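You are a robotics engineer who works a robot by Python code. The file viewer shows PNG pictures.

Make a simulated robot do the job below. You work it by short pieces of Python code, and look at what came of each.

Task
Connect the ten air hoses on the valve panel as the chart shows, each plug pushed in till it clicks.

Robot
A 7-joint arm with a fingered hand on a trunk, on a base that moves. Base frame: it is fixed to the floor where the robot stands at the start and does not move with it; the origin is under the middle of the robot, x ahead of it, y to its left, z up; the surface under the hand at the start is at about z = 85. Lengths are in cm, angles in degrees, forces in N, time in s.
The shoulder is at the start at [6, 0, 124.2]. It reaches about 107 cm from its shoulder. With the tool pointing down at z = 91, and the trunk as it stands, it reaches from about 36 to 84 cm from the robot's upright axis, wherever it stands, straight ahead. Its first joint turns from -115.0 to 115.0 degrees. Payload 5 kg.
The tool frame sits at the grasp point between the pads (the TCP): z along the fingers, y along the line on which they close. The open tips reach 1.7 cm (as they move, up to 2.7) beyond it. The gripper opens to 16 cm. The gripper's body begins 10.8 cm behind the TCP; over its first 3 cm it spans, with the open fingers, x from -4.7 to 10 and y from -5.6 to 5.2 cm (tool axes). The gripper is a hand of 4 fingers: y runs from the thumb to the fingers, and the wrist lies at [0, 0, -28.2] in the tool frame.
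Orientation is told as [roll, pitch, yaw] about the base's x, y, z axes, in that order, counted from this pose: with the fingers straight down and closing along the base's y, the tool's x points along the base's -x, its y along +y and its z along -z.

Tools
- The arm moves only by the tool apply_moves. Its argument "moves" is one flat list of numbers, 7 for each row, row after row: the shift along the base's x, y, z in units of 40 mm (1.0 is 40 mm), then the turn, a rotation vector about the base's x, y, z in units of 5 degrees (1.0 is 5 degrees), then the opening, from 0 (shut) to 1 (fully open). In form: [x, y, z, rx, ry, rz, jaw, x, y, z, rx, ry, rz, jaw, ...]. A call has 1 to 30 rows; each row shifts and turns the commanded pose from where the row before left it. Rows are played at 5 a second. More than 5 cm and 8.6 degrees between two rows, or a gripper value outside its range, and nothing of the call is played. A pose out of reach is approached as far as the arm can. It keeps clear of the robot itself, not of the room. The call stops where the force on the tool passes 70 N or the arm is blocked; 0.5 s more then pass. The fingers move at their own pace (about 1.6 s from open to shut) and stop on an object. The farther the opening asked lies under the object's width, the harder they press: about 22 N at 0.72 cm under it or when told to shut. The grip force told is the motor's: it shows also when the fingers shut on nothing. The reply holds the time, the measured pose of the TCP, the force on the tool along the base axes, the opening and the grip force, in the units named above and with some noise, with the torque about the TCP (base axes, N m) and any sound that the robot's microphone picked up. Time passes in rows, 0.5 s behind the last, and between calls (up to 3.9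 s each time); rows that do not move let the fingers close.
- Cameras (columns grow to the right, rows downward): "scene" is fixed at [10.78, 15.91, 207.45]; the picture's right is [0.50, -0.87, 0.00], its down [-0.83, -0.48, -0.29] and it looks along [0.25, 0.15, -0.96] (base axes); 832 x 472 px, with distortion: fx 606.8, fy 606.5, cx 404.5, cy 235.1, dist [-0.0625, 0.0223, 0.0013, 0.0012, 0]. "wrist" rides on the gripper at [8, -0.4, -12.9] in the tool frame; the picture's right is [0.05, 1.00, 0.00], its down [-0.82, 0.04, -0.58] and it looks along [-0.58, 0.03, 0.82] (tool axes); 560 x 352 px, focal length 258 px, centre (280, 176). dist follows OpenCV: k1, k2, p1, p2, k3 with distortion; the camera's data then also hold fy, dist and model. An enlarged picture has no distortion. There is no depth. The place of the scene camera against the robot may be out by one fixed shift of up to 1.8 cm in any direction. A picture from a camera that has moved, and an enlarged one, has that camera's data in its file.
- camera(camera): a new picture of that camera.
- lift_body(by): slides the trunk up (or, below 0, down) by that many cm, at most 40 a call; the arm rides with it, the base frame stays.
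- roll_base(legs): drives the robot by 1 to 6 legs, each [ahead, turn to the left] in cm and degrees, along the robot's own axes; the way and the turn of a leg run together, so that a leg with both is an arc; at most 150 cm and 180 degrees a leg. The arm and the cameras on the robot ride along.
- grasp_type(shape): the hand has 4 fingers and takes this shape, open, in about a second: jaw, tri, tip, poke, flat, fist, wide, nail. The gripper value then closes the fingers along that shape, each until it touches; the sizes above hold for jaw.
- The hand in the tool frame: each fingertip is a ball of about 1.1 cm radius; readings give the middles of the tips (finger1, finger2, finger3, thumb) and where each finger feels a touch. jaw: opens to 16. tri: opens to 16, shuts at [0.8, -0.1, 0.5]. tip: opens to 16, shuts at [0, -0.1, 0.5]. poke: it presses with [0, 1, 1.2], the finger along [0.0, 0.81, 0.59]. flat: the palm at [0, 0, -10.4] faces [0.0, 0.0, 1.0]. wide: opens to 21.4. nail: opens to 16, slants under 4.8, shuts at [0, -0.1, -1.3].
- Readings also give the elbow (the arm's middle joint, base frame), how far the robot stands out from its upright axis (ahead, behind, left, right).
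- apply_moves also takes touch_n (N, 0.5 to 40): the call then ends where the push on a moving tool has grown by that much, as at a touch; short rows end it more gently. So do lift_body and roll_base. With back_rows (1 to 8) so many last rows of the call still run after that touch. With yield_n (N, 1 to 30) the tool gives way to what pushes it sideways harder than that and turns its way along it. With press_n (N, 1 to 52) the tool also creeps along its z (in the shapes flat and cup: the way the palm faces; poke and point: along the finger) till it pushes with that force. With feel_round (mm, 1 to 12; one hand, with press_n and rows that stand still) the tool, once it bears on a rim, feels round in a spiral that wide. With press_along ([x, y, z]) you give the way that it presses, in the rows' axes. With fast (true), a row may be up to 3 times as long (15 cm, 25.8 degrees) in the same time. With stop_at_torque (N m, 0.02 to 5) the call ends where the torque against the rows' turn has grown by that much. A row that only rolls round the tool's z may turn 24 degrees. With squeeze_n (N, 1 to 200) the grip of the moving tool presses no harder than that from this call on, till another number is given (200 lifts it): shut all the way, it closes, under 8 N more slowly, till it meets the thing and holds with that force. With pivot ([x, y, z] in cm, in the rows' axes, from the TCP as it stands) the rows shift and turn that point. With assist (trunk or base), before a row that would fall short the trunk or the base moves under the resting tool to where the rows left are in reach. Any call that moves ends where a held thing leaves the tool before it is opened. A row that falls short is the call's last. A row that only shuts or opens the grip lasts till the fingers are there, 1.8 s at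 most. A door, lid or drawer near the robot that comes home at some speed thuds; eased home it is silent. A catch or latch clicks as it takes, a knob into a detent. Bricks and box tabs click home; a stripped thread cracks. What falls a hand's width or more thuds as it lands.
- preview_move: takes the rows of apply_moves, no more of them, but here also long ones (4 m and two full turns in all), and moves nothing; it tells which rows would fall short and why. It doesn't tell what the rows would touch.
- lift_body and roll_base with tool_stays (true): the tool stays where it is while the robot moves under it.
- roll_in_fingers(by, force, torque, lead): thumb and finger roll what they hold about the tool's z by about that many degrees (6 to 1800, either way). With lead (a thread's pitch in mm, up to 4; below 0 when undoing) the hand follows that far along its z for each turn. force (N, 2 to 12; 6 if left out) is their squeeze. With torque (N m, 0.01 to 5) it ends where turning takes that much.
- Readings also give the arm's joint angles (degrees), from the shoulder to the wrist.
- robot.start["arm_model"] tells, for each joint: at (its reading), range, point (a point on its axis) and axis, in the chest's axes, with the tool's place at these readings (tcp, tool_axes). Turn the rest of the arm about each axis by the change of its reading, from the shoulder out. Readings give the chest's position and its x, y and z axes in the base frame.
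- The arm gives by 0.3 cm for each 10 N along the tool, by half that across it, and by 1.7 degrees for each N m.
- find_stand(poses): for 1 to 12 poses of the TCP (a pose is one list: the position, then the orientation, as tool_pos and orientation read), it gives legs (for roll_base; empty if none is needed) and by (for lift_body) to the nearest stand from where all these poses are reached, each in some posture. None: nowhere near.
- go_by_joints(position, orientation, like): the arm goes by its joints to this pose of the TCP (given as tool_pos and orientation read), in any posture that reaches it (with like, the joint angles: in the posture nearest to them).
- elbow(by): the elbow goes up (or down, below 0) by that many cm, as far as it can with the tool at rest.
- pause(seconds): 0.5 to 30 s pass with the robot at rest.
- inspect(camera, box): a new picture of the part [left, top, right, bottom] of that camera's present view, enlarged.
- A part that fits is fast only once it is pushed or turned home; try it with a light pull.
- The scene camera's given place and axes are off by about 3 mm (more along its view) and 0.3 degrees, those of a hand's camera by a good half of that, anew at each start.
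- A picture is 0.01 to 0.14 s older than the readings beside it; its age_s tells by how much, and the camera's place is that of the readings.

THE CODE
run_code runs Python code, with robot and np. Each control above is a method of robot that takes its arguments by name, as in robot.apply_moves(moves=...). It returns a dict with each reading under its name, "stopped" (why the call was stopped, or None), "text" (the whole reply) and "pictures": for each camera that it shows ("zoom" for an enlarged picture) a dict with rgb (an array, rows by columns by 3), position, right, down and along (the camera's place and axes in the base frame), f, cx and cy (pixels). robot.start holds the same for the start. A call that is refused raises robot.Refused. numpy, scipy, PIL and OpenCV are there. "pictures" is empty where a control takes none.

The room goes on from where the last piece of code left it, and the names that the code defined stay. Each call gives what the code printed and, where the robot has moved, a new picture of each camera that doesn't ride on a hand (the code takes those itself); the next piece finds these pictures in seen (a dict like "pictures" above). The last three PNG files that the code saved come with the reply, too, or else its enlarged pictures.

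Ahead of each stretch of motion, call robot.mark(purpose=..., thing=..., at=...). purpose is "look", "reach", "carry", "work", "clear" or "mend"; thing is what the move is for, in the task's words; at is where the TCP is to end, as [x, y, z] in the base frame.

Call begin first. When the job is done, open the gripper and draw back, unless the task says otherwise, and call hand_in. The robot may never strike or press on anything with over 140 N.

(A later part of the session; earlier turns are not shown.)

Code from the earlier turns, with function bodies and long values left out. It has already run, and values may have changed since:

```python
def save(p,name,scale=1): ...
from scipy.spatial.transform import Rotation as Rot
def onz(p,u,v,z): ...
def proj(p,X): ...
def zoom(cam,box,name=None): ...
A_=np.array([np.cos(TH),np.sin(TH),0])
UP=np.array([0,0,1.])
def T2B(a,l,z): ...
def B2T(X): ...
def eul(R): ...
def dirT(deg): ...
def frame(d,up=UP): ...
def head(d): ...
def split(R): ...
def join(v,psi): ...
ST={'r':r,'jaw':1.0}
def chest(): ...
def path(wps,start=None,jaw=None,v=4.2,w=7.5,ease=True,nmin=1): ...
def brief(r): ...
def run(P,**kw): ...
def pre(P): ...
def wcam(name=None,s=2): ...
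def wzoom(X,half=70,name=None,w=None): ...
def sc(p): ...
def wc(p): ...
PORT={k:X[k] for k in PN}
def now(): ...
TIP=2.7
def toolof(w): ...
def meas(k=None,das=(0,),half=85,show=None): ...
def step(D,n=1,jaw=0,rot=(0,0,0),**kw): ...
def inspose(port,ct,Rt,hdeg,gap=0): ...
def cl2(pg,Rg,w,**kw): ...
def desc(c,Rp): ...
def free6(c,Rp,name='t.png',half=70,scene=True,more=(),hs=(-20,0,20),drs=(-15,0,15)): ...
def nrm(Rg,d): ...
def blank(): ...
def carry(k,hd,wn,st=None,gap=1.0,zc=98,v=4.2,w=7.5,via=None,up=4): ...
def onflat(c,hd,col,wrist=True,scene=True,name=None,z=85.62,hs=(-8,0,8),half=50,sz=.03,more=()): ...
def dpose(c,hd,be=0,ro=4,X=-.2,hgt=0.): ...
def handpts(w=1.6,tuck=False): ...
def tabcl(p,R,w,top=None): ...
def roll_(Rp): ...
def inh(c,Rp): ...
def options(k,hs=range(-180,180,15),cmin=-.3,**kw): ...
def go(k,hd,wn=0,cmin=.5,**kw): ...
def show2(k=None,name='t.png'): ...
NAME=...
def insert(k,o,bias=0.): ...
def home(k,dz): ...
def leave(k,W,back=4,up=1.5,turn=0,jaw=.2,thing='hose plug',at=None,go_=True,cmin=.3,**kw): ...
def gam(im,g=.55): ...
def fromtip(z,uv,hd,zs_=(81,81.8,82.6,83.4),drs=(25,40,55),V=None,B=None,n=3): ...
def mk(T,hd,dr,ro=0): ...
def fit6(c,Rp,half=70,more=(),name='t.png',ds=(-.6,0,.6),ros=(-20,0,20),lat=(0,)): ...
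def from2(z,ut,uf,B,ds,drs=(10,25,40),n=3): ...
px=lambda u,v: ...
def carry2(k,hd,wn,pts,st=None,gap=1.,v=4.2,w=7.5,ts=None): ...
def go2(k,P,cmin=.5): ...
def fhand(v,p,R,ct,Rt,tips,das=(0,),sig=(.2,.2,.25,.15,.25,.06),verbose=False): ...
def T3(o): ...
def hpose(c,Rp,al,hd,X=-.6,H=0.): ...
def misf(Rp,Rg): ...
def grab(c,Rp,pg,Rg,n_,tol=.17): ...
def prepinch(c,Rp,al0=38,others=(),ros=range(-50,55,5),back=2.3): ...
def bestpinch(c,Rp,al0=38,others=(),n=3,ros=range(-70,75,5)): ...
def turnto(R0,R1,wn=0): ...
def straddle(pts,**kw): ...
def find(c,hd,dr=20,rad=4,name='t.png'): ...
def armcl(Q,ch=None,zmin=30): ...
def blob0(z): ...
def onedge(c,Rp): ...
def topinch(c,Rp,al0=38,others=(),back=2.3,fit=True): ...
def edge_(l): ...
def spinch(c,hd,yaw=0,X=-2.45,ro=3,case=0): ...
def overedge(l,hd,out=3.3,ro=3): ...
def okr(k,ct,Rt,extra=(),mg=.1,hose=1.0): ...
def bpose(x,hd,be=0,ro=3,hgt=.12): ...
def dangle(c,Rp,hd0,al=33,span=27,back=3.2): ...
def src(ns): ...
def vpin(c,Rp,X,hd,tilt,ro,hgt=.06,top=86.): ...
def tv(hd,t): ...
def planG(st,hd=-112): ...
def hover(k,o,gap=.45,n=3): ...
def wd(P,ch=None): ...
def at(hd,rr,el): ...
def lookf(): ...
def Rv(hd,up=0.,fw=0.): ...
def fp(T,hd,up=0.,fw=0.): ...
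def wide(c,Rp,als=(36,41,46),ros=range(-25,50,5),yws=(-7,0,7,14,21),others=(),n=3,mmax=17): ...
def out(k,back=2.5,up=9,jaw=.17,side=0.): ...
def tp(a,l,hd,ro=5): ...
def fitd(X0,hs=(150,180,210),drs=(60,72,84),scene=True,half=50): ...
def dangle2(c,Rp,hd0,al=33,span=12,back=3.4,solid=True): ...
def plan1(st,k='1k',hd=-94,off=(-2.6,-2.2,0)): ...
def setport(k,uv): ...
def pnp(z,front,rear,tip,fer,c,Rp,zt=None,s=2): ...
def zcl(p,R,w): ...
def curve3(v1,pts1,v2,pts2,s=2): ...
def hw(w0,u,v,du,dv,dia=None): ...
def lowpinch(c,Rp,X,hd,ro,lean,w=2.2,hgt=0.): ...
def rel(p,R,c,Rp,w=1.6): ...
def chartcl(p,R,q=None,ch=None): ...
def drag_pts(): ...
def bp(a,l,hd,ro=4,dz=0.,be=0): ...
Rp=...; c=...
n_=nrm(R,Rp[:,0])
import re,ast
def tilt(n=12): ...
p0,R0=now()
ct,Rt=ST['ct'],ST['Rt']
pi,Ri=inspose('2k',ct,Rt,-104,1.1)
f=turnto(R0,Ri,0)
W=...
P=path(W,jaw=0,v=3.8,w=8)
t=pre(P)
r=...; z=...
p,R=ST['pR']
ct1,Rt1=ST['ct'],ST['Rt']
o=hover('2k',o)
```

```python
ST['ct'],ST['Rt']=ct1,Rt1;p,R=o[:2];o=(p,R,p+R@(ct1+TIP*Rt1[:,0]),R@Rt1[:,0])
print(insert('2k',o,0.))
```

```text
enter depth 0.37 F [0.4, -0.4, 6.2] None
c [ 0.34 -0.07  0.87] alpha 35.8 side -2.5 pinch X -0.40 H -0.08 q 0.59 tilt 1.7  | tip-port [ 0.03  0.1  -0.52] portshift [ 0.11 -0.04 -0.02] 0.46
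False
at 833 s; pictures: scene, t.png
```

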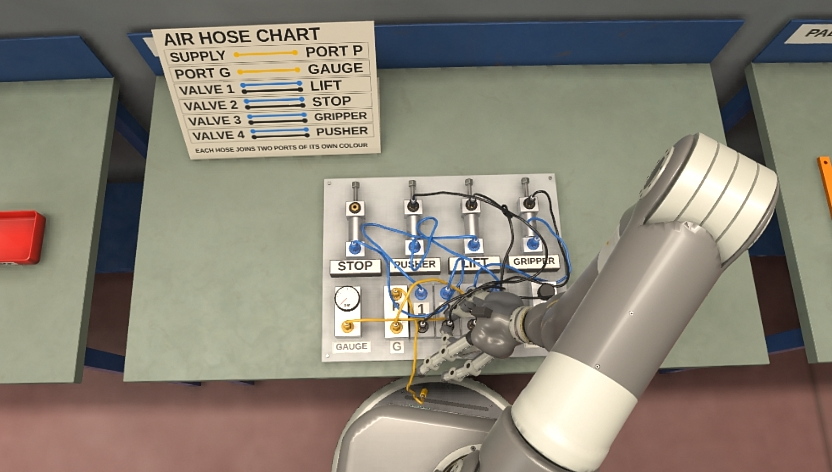

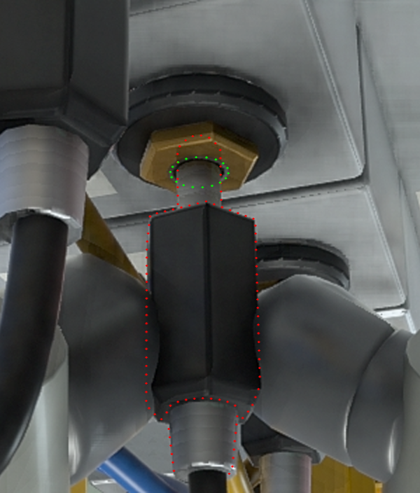

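```python
print(home('2k',1.45));wcam('w.png')
```

```text
push F [-0.1, 2.9, 20.6] snap True None ['heard: snap']
pull F [-0.7, 0.6, -8.4]
c [ 0.35 -0.06  0.92] alpha 37.9 side -2.2 pinch X -0.49 H -0.01 q 0.60 tilt 1.1  | tip-port [ 0.09  0.   -1.44] portshift [ 0.07 -0.08 -0.18] 0.35
True
at 835 s; pictures: scene, t.png, w.png
```

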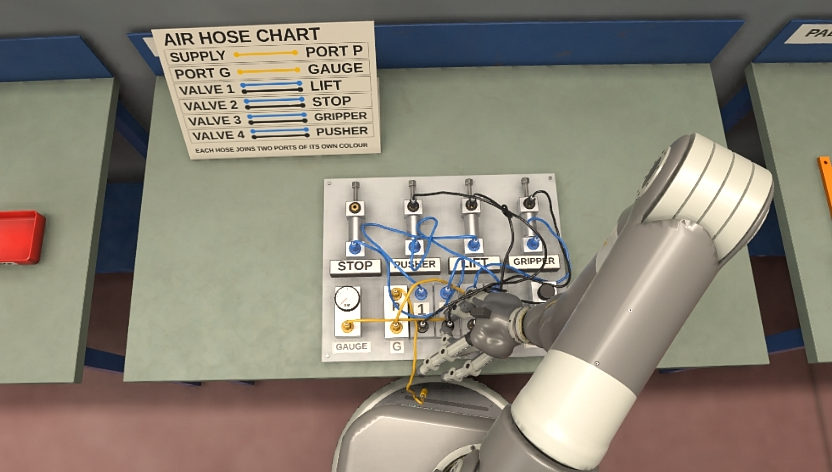

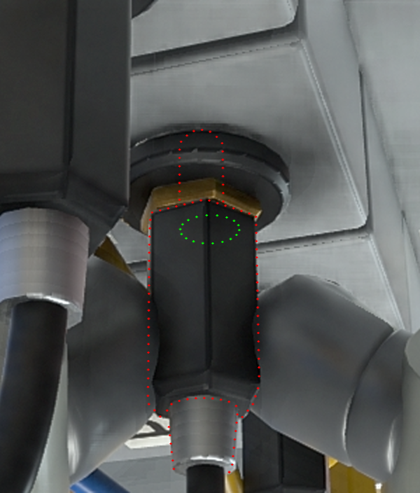

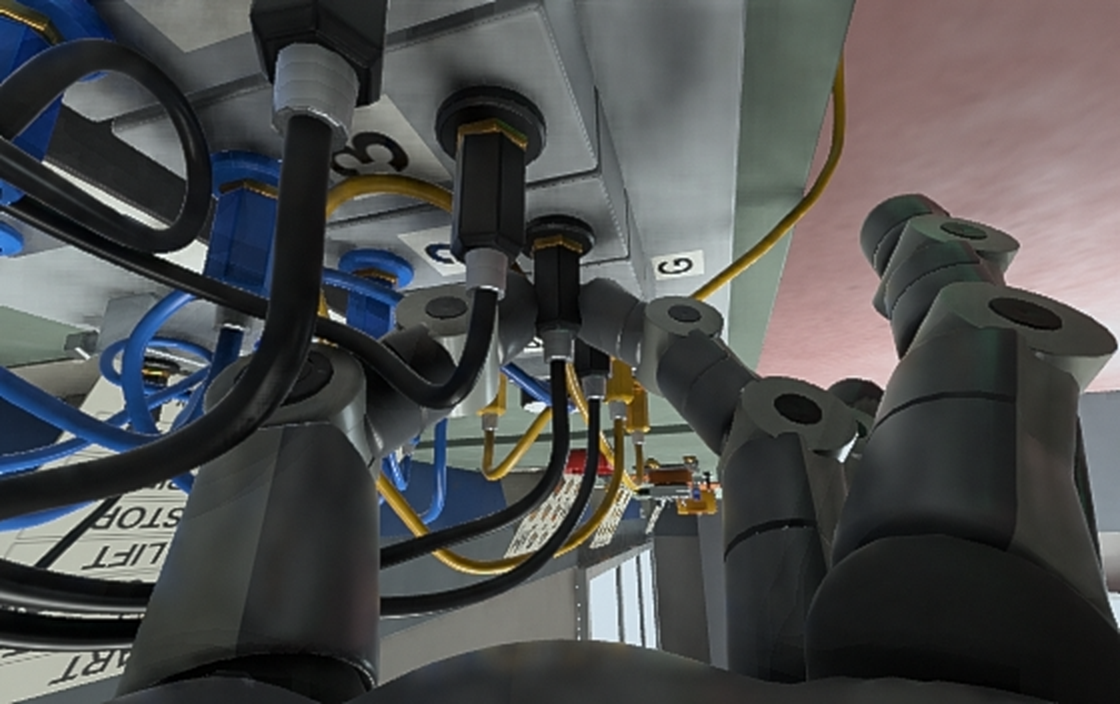

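```python
p,R=now();p1=p+T2B(-.3,-4,10.5)
P=path([(p+T2B(-.5,-1.8,3),R,.17),(p1,join(tv(-92,34),split(R)[1]+6),.17)],jaw=.17,v=2.5);t=pre(P);print(t,wd(P),[[x for x in cl2(a,b,2.7) if x[1]!='2k'][0][:2] for a,b,j in P])
if t.startswith('every'):
    robot.mark(purpose='clear',thing='hose plug in port '+NAME['2k'],at=p1.tolist());step([0,0,-.1],1,.16);r=run(P,touch_n=7)
wcam('w.png');blank()
```

```text
every row is in reach [37, 36, 35, 35, 35, 35, 35] [(-0.3, '3b'), (0.2, '3b'), (1.0, '3b'), (1.4, '3k'), (2.8, '3k'), (4.6, '3k'), (5.7, '3k')]
t 841.1 T [ 33.5   -4.31 102.96] o [7.4, -33.5, 105.9] F [-0.9, 0.1, 0.1] M [-0.03, 0.0, 0.01] w 2.76 g 0.1 q [ 15  39 -11 139  48  48  86] stop: None
   | joints allow a turn about the tool's z of: [150.0, -360.0]
at 841 s; pictures: scene, w.png, t.png
```

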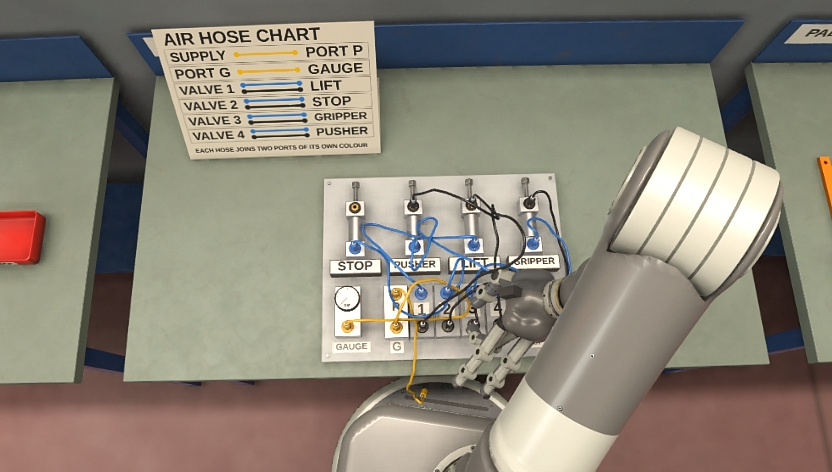

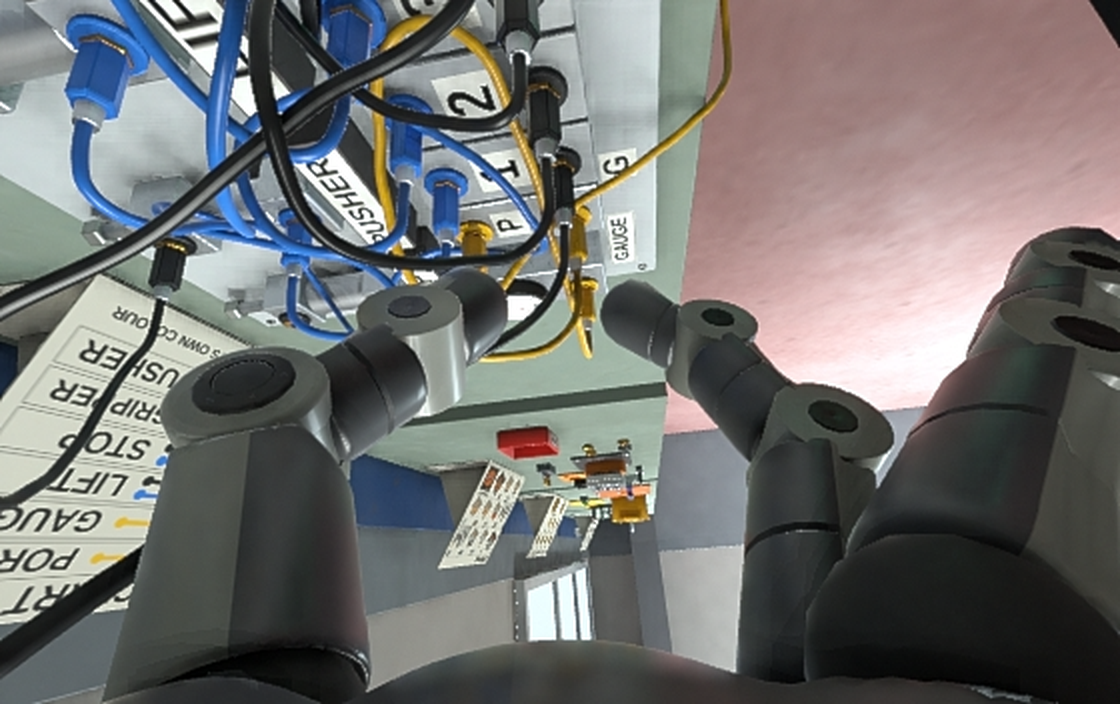

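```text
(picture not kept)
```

```python
p0,R0=now();R1=Rv(-55,4,0);f=turnto(R0,R1,0)
P=path([(T2B(32.5,-11,109),f(.15),.15),(T2B(38,-25,110),f(.6),.1),(T2B(48,-36,103),R1,.09)],v=4,w=8);t=pre(P);print(t,wd(P))
if t.startswith('every'):
    robot.mark(purpose='reach',thing='black hose plug',at=P[-1][0].tolist());r=run(P)
wE=wc(wcam('w.png'));blank()
```

```text
turn 48
every row is in reach [35, 35, 35, 36, 38, 40, 42, 44, 47, 49, 52, 54, 56]
t 844.0 T [ 48.16 -36.03 103.15] o [4.2, -0.1, 156.4] F [0.4, -0.2, -0.4] M [0.0, -0.07, -0.02] w 1.43 g 0.1 q [ 12  48 -21 101   9  42  82] stop: None
   | joints allow a turn about the tool's z of: [150.0, -300.0]
at 844 s; pictures: scene, w.png, t.png
```

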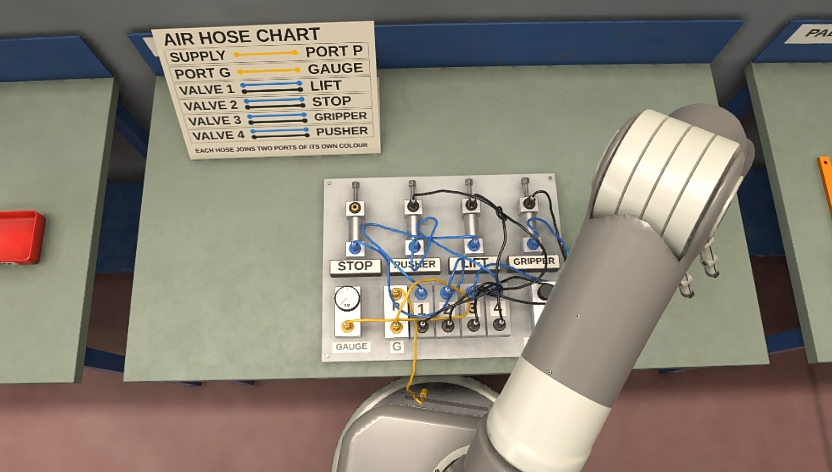

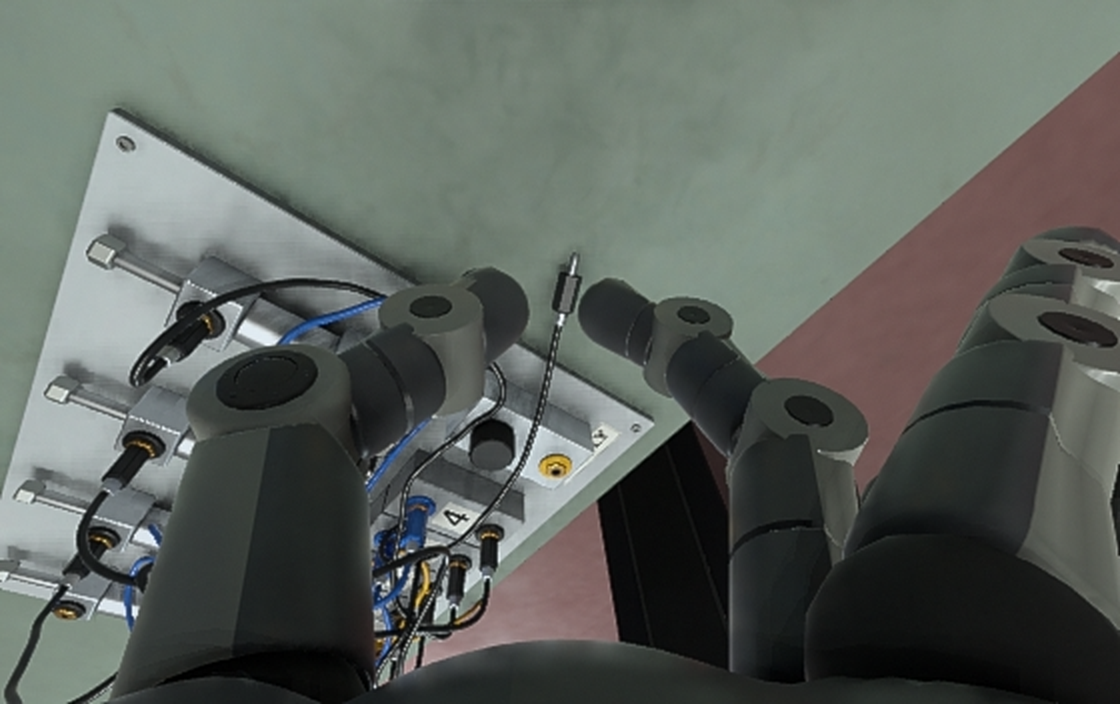

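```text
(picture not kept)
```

```python
zs=sc(zoom('scene',[425,250,565,340]));save(gam(zs['rgb'],.7),'s.png',1.6)
zw=wc(zoom('wrist',[180,235,300,345]));save(gam(zw['rgb'],.55),'w.png',2)
X=onz(wE,284,146,86.);print(B2T(X));z=wc(wzoom(X,46));save(gam(z['rgb'],.5),'t.png',2)
```

```text
[ 41.45 -30.67  86.  ]
at 844 s; pictures: s.png, w.png, t.png
```

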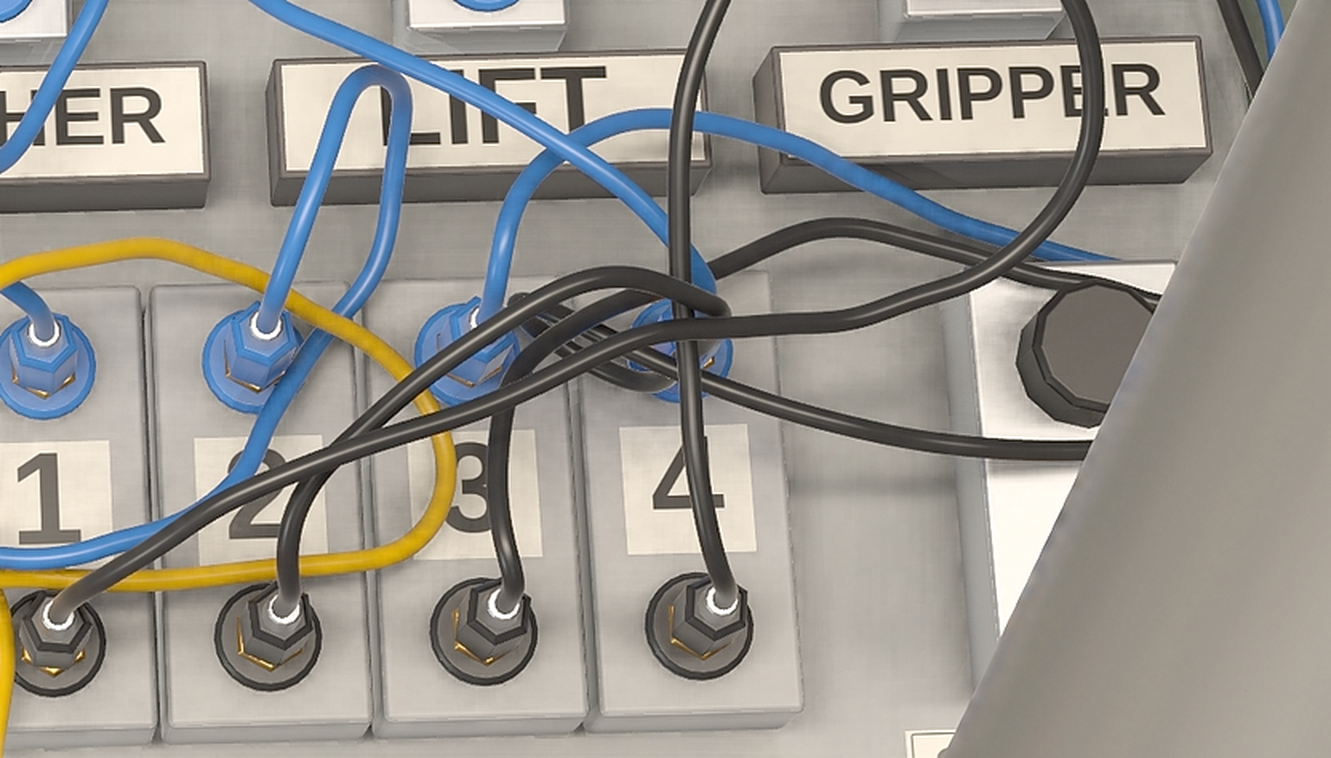

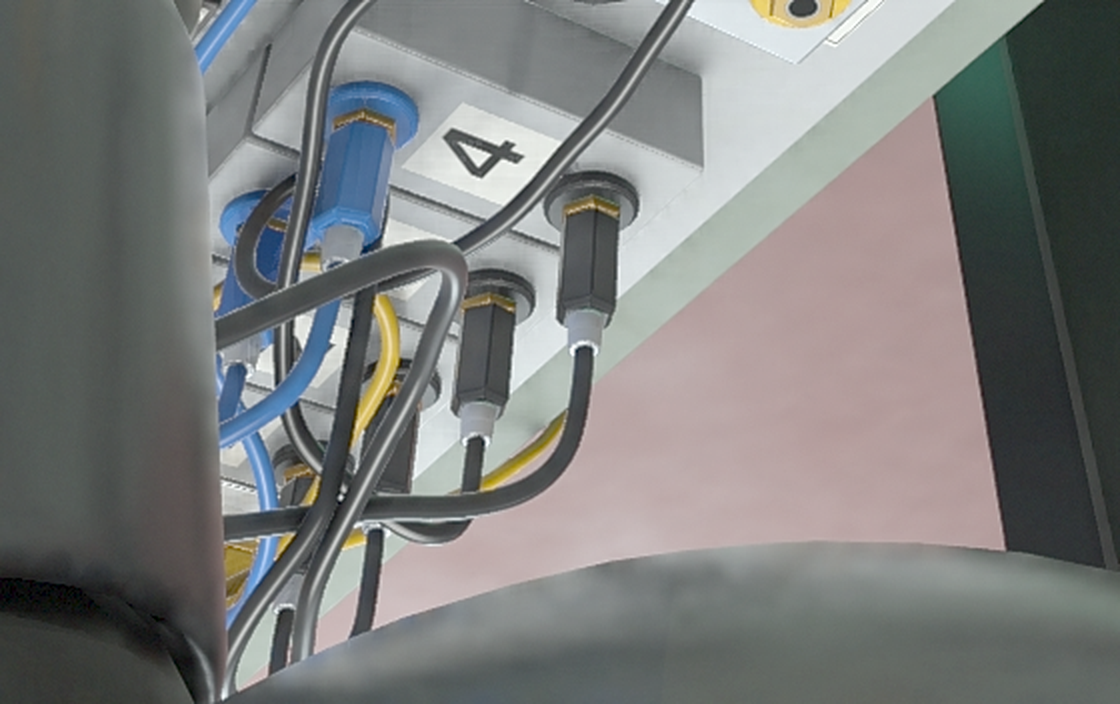

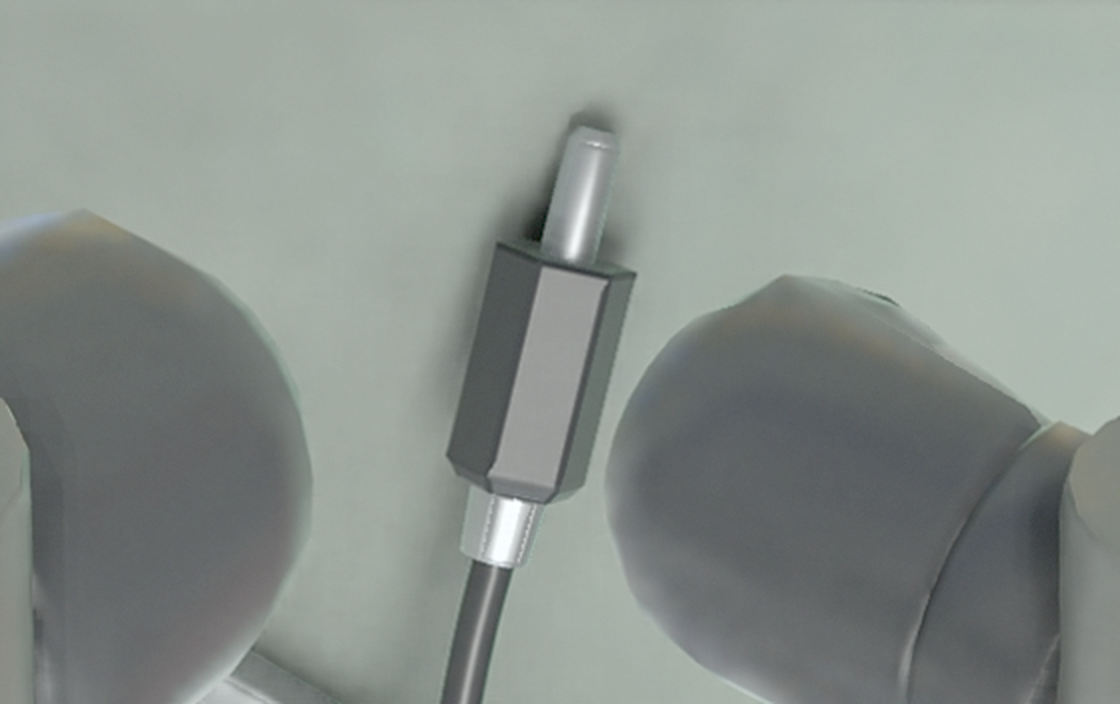

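```python
c0=T2B(41.45,-30.67,86.);F0=frame(dirT(-65)*np.cos(np.radians(13))-UP*np.sin(np.radians(13)))
c,Rp=pnp(z,[(498,243),(541,262),(610,277),(637,273)],[(447,458),(494,470),(566,483),(584,484)],(597,123),(494,562),c0,F0,None);print(desc(c,Rp))
ray_=c-z['position'];c=z['position']+ray_*((85.9-z['position'][2])/ray_[2]);hd=head(Rp[:,0]);print(B2T(c),hd)
pg,Rg=spinch(c,hd,-8,X=-2.65,ro=4);print(cl2(pg,Rg,1.5)[:3],zcl(pg,Rg,1.5))
```

```text
rms 1.56
[ 41.43 -30.49  85.94] hd -67 droop 21 roll 1
[ 41.41 -30.47  85.9 ] -67.31502226714753
[(0.4, 'T', [-1, -2, 2]), (1.4, 'b0', [0, -2, 0]), (2.2, 'b21', [0, -5, -3])] (0.45, [-0.7, -2.2, 1.9])
at 844 s; pictures: none, as the robot has not moved
```

```python
pg,Rg=spinch(c,hd,-8,X=-2.75,ro=4);dz=.15-zcl(pg,Rg,.3)[0];print(dz)
P=path([(pg+4.5*UP,Rg,.09),(pg+.45*UP,Rg,.09)],v=3.5);t=pre(P);print(t)
robot.mark(purpose='reach',thing='black hose plug',at=pg.tolist());r=run(P)
p,R=now();z=wc(wzoom(p+R@[0,-.15,.47],60));save(gam(z['rgb'],.6),'w.png',2);print(B2T(p+R@[0,-.15,.47]));blank()
```

```text
-0.33999999999999997
every row is in reach
t 845.8 T [ 40.23 -27.75  87.84] o [4.1, 0.2, 136.2] F [0.3, 0.7, -0.5] M [0.01, 0.0, -0.01] w 1.43 g 0.1 q [ 15  60 -12 113  33  15  94] stop: None
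   | joints allow a turn about the tool's z of: [120.0, -350.0]
[ 40.17 -27.84  87.41]
at 846 s; pictures: scene, w.png, t.png
```

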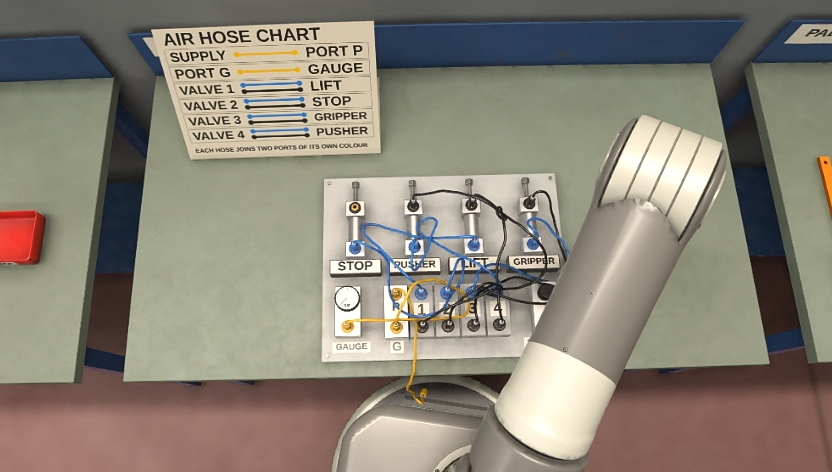

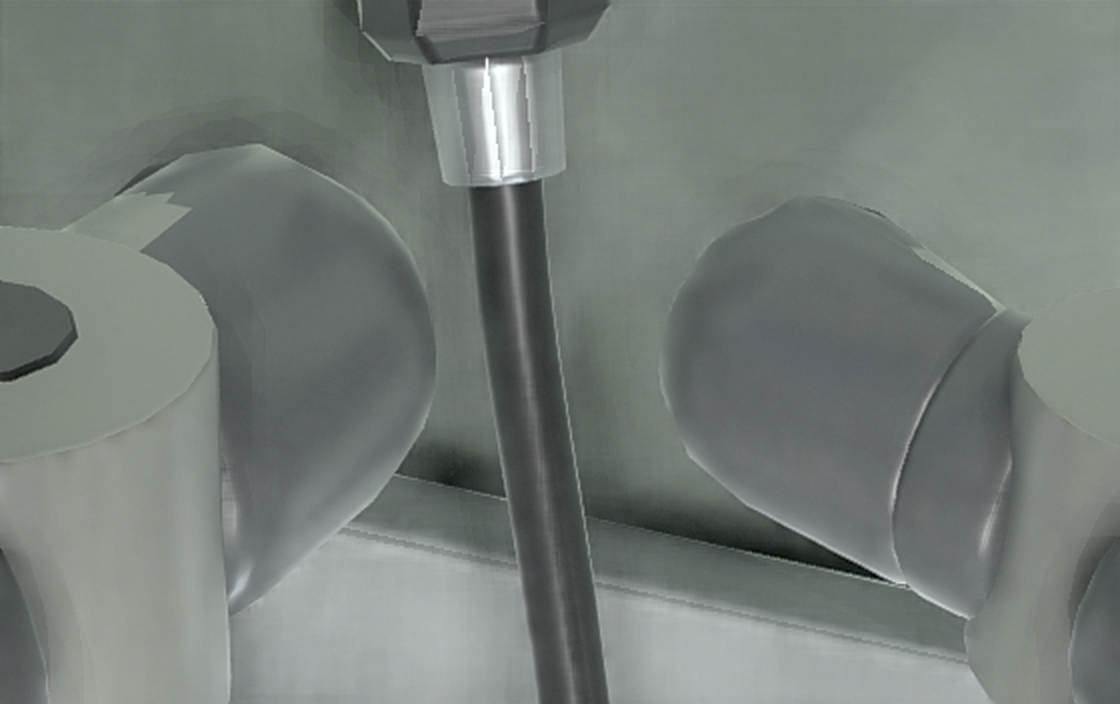

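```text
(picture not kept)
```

```python
r=step([0,0,0],1,0,squeeze_n=4);brief(r)
def tq(a,l,hd): p_,R_,j=tp(a,l,hd,4);return (p_-.06*UP,R_,0)
W=[(pg-.3*UP,Rg,0),tq(41,-31.5,-82),tq(39.8,-35.5,-112),tq(35.5,-37.5,-140),tq(30.5,-36.5,-148)]+overedge(-37.,-146,out=4.6,ro=4)
P=path(W,jaw=0,v=2.4,w=7);print(len(P),pre(P),[round(float(tabcl(a,b,.3)),2) for a,b,j in P],min([x for x in cl2(a,b,.3) if x[1]!='T'][0][0] for a,b,j in P))
robot.mark(purpose='carry',thing='black hose plug to the bench edge',at=P[-1][0].tolist());r=run(P[:12]);wcam('w.png');print([B2T(a).round(1) for a,b,j in P[11:]])
```

```text
t 846.9 T [ 40.24 -27.75  87.87] o [4.1, 0.2, 136.2] F [0.6, -0.7, 0.1] M [0.0, 0.02, -0.05] w 0.0 g 4.5 q [ 15  60 -12 113  33  15  94] stop: None
   | mean force: [0.14, -0.07, 0.23]
   | joints allow a turn about the tool's z of: [120.0, -350.0]
19 every row is in reach [0.89, 0.17, 0.15, 0.15, 0.15, 0.15, 0.15, 0.15, 0.15, 0.15, 0.15, 0.15, 0.15, 0.15, 0.16, 0.2, 0.18, 0.74, 1.39] 1.1
t 849.6 T [ 35.64 -37.28  87.08] o [3.8, 0.1, 71.9] F [0.0, 0.5, 0.0] M [-0.01, -0.02, 0.03] w 0.0 g 4.0 q [ 19  66 -25 105  50  32 125] stop: None
   | joints allow a turn about the tool's z of: [60.0, -360.0]
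[array([ 35.7, -37.4,  87.2]), array([ 33.5, -37.1,  87.2]), array([ 31.3, -36.5,  87.2]), array([ 29. , -36.2,  87.2]), array([ 26.7, -36.1,  87.2]), array([ 24.7, -37.1,  87.2]), array([ 22.9, -38.4,  86.9]), array([ 22. , -39. ,  86.5])]
at 850 s; pictures: scene, w.png
```

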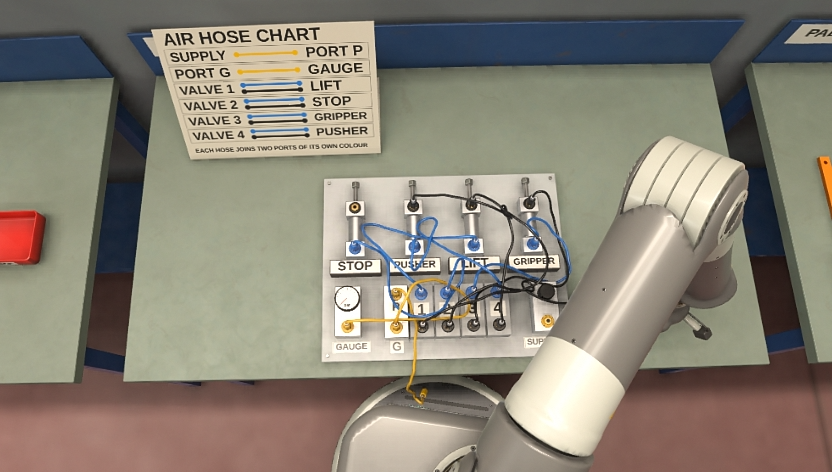

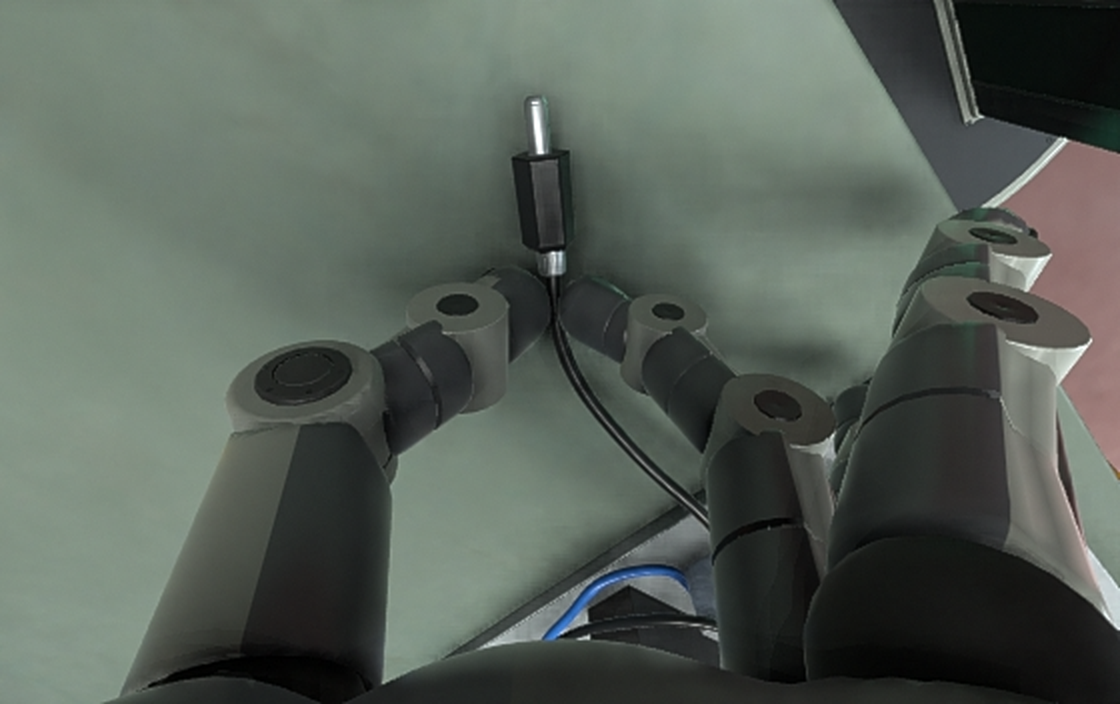

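```python
zs=sc(zoom('scene',[425,250,575,345]));save(gam(zs['rgb'],.7),'s.png',1.6)
p,R=now();z=wc(wzoom(p+R@[1,-.15,.7],75));save(gam(z['rgb'],.5),'w.png',2)
```

```text
at 850 s; pictures: s.png, w.png
```

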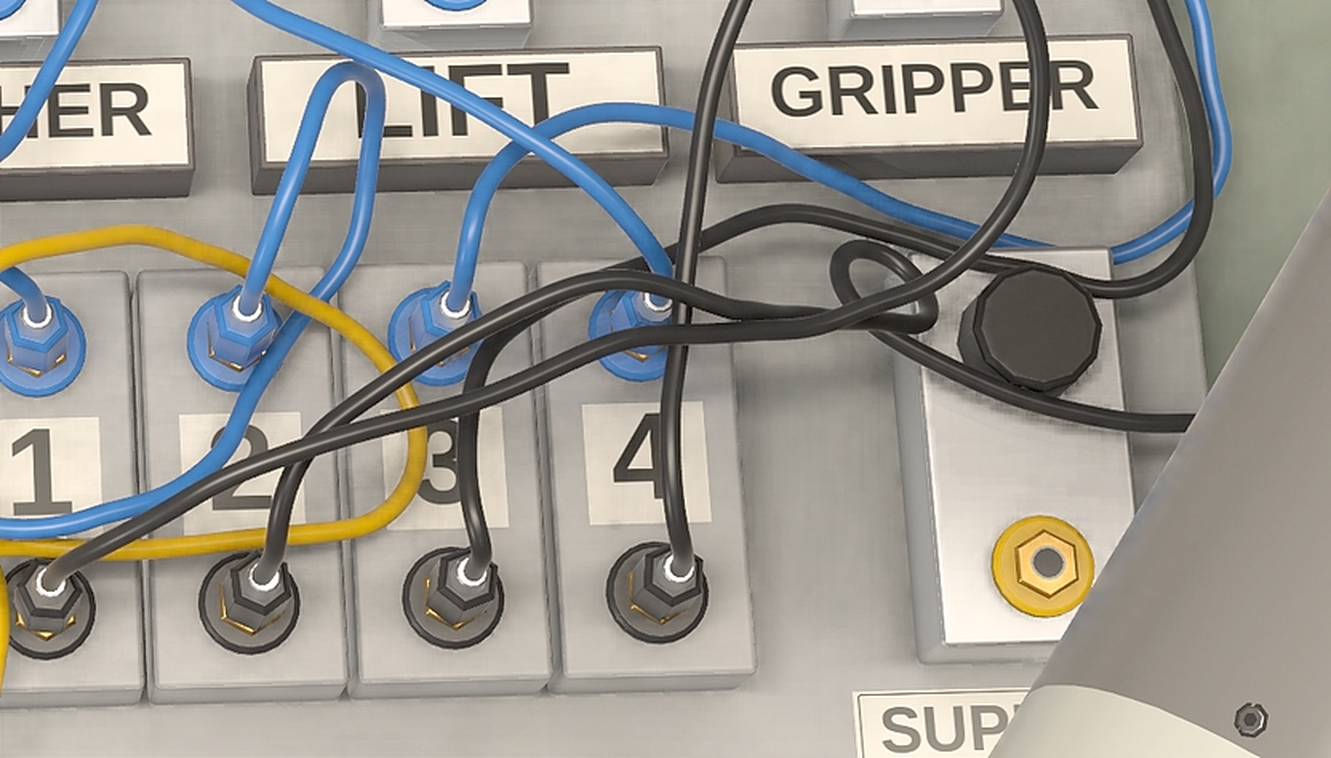

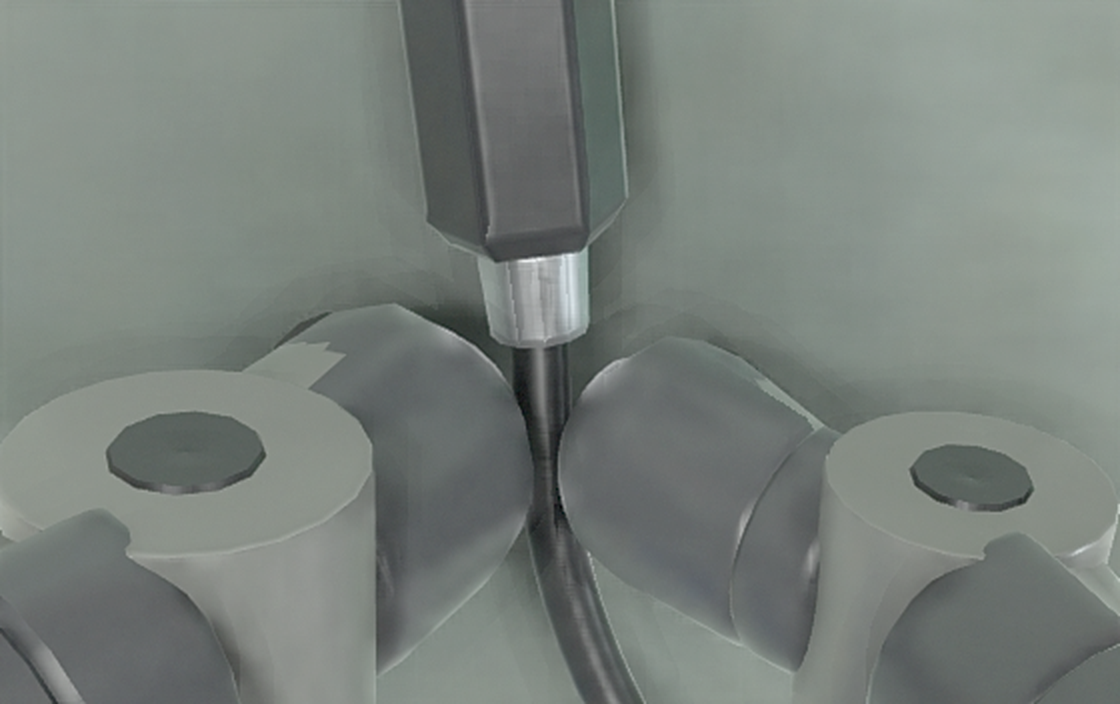

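```python
def hq(a,l,z,hd,fw=0): R_=Rv(hd,4,fw);return (T2B(a,l,z)-R_@np.array([0,-.15,.47]),R_,0)
P=path([hq(30,-35.5,87.2,-143),hq(23.5,-34,87,-146),hq(20.8,-34,84.6,-148,-10)],jaw=0,v=2.4,w=7);print(pre(P),[round(float(tabcl(a,b,.3)),2) for a,b,j in P])
r=run(P);r=step([0,0,0],3,.18);brief(r);wcam('w.png');blank()
```

```text
every row is in reach [0.11, 0.28, 0.54, 0.65, 0.63, 0.56, 0.71, 1.65, 1.81]
t 851.7 T [ 20.77 -33.83  85.23] o [4.2, -9.5, 63.3] F [-0.5, 0.1, -0.2] M [0.01, -0.05, 0.01] w 0.0 g 4.5 q [ 56  62  -7 119  70  18  90] stop: None
   | joints allow a turn about the tool's z of: [90.0, -360.0]
t 853.0 T [ 20.83 -33.82  85.25] o [4.2, -9.5, 63.3] F [-0.5, -0.6, -0.5] M [0.02, -0.01, -0.01] w 3.01 g 0.0 q [ 56  62  -7 119  70  18  90] stop: None
   | mean force: [0.11, 0.17, 0.08]
   | joints allow a turn about the tool's z of: [90.0, -360.0]
at 853 s; pictures: scene, w.png, t.png
```

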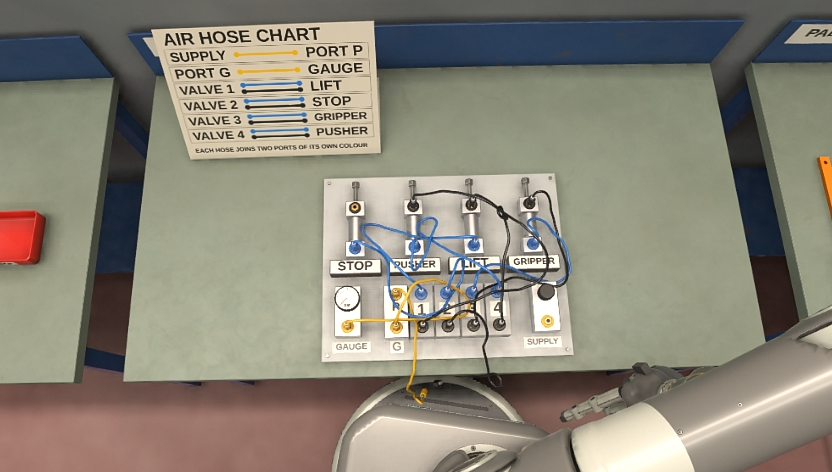

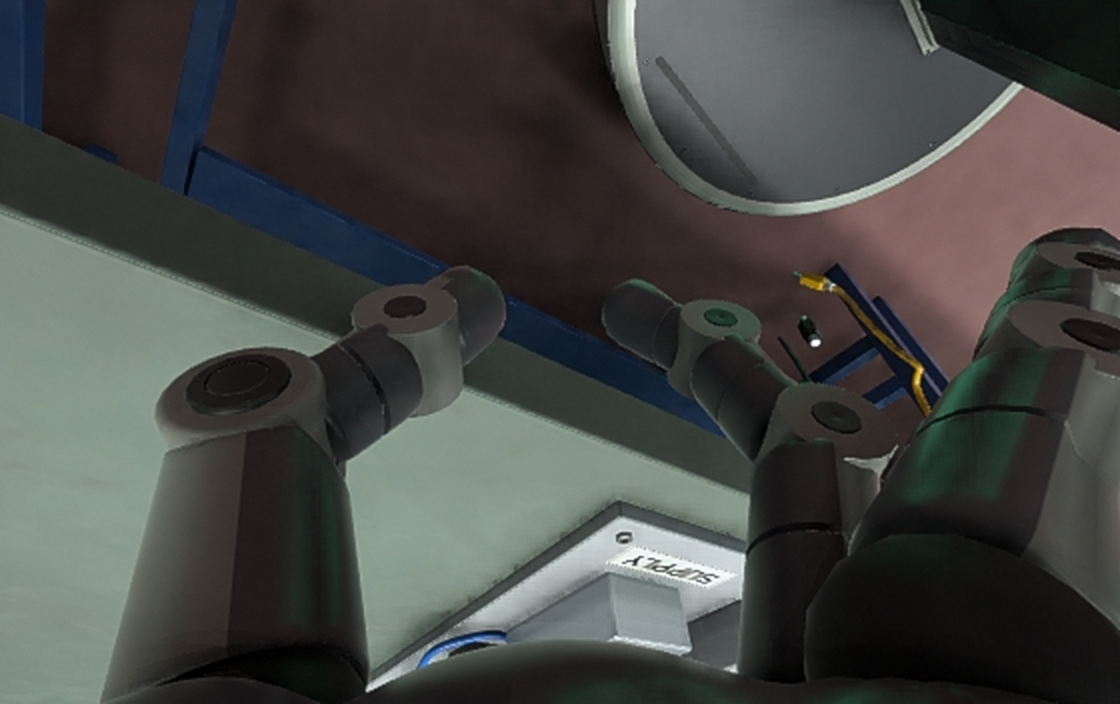

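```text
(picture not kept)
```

```python
wF=wc(wcam());zw=wc(zoom('wrist',[370,115,480,215]));save(gam(zw['rgb'],.5),'w.png',2)
zs=sc(zoom('scene',[395,300,545,420]));save(gam(zs['rgb'],.7),'s.png',1.6);print(ST['r']['text'])
```

```text
time_s: 853.0
tool_pos: [35.37, -18.07, 85.25]
orientation: [4.2, -9.5, 63.3]
force: [-0.5, -0.6, -0.5]
mean force: [0.11, 0.17, 0.08]
wrist_torque: [0.02, -0.01, -0.01]
width: 3.01
finger_force: 0.0
shape: tip
fingertips: [[2.93, 12.47, -1.46], [0.0, 2.51, 0.57], [-2.96, 12.52, -1.55], [0.0, -2.69, 0.42]]
joint angles: [55.5, 62.5, -6.9, 119.4, 69.7, 17.7, 90.3]
elbow: [35.49, -18.09, 152.37]
joints allow a turn about the tool's z of: [90.0, -360.0]
trunk travel left (down, up): [-98.5, 0.5]
robot x, y, heading: [0.11, 0.12, 21.8]
stands out: [33.6, 30.2, 34.5, 41.6]
chest position: [-0.04, -0.03, 137.78]
chest axes: [[0.9279, 0.3729, -0.0001], [-0.3729, 0.9279, 0.0001], [0.0001, -0.0001, 1.0]]
at 857 s; pictures: w.png, s.png
```

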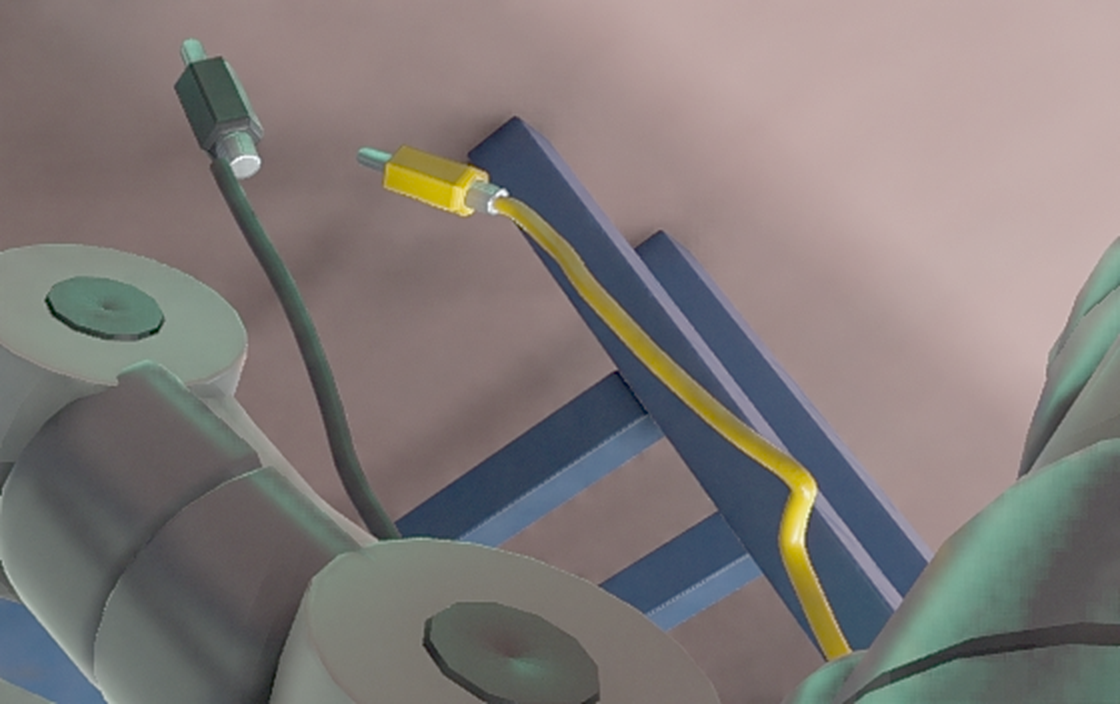

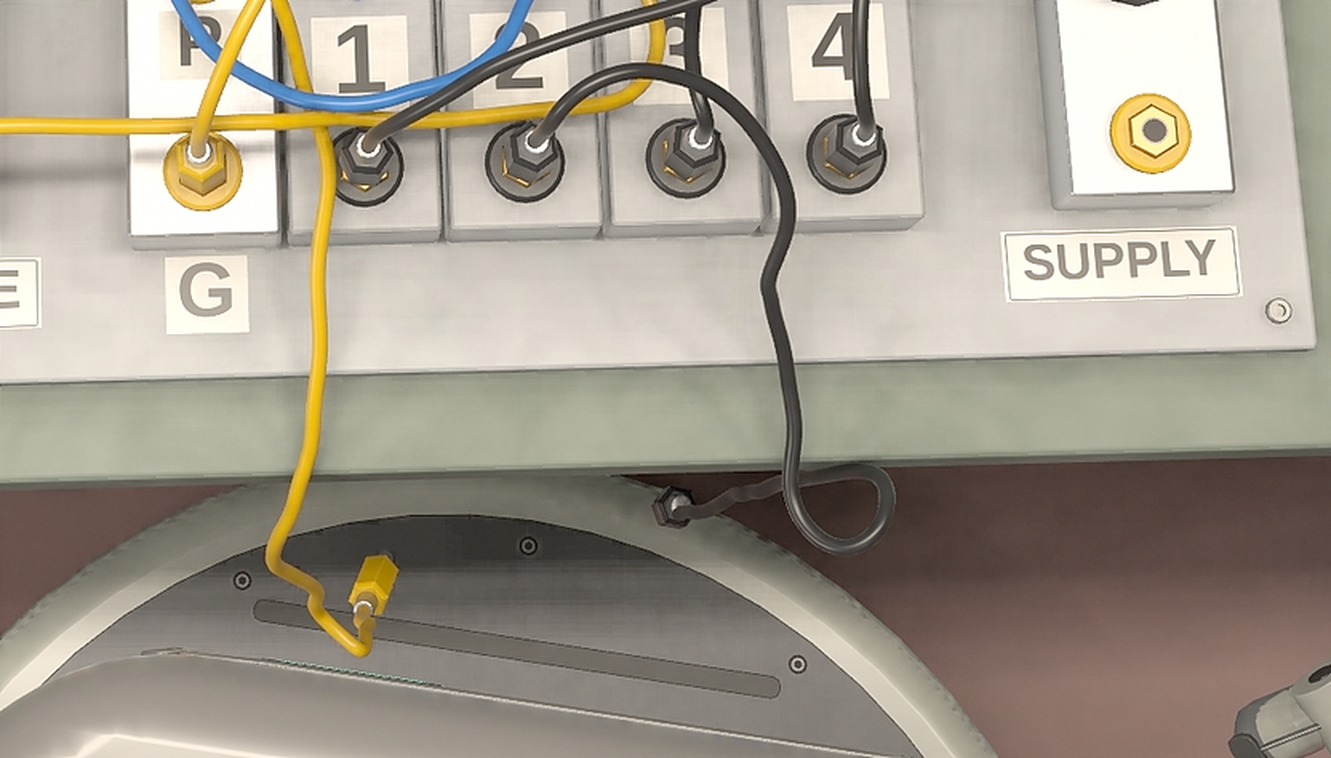

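```python
Yt=T3([(zw,359/2,155/2),(zs,392/1.6,553/1.6)]);Yf=T3([(zw,497/2,200/2),(zs,363/1.6,610/1.6)]);print(B2T(Yt),B2T(Yf),np.linalg.norm(Yt-Yf))
Kf=T3([(zw,244/2,165/2),(zs,680/1.6,508/1.6)]);print(B2T(Kf))
dY=(Yt-Yf)/np.linalg.norm(Yt-Yf);cY=Yf+(Yt-Yf)*2.1/4.8;RY=frame(dY);print(desc(cY,RY))
cK=Kf-2.1*UP;RK=frame(-UP+.05*A_)
for nm,c_,R_ in (('K',cK,RK),('Y',cY,RY)):
  for h in (-100,-125,-150):
    pg,Rg,n_=hpose(c_,R_,35,h);print(nm,h,'wrist',B2T(pg-28.2*Rg[:,2]).round(),robot.find_stand(poses=[[*pg.tolist(),*[float(x) for x in eul(Rg)]]])['text'].split('\n')[0][:200])
blank()
```

```text
[23.84  3.16 51.51] [21.57  4.46 55.35] 4.648698283405877
[24.27 -7.42 60.01]
[22.56  3.89 53.67] hd -30 droop 56 roll 0
K -100 wrist [ 20. -24.  82.] legs: []
K -125 wrist [ 14. -21.  81.] legs: []
K -150 wrist [  9. -16.  81.] legs: []
Y -100 wrist [ 6. -5. 76.] legs: []
Y -125 wrist [ 2. -3. 73.] legs: [[0.0, -90.0], [-7.5, 0.0], [0.0, 90.0]]
Y -150 wrist [-2.  1. 69.] legs: [[0.0, -45.0], [-10.61, 0.0], [0.0, 45.0]]
at 861 s; pictures: scene, t.png
```

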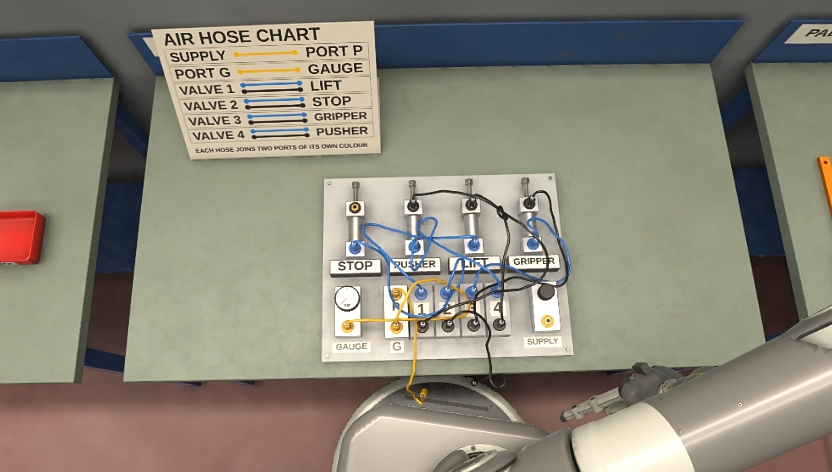

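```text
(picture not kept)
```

```python
robot.mark(purpose='reach',thing='dangling hose plug',at=(cK+1.5*UP).tolist())
r=robot.roll_base(legs=[[-20,0]]);ST['r']=r;brief(r);print([l for l in r['text'].split('\n') if l.startswith(('robot x','chest pos'))])
r=robot.lift_body(by=-17);ST['r']=r;brief(r);print(chest())
wF=wc(wcam('w.png'));zs=sc(zoom('scene',[395,330,545,420]));save(gam(zs['rgb'],.7),'s.png',1.6)
```

```text
t 862.6 T [  0.67 -30.62  85.31] o [4.0, -9.7, 63.4] F [-0.4, -0.2, 0.6] M [0.05, -0.08, -0.03] w 3.01 g 0.0 q [ 56  62  -7 120  70  18  90] stop: None
['robot x, y, heading: [-18.9, -7.7, 21.9]', 'chest position: [-18.97, -7.62, 137.7]']
t 865.2 T [  0.89 -30.63  68.27] o [4.2, -9.5, 63.4] F [-0.1, -1.0, -0.3] M [0.01, 0.0, 0.02] w 3.01 g 0.1 q [ 56  62  -6 120  69  17  91] stop: None
(-18.58, -7.44, 120.65, np.float64(21.893971246720692))
at 865 s; pictures: scene, w.png, s.png
```

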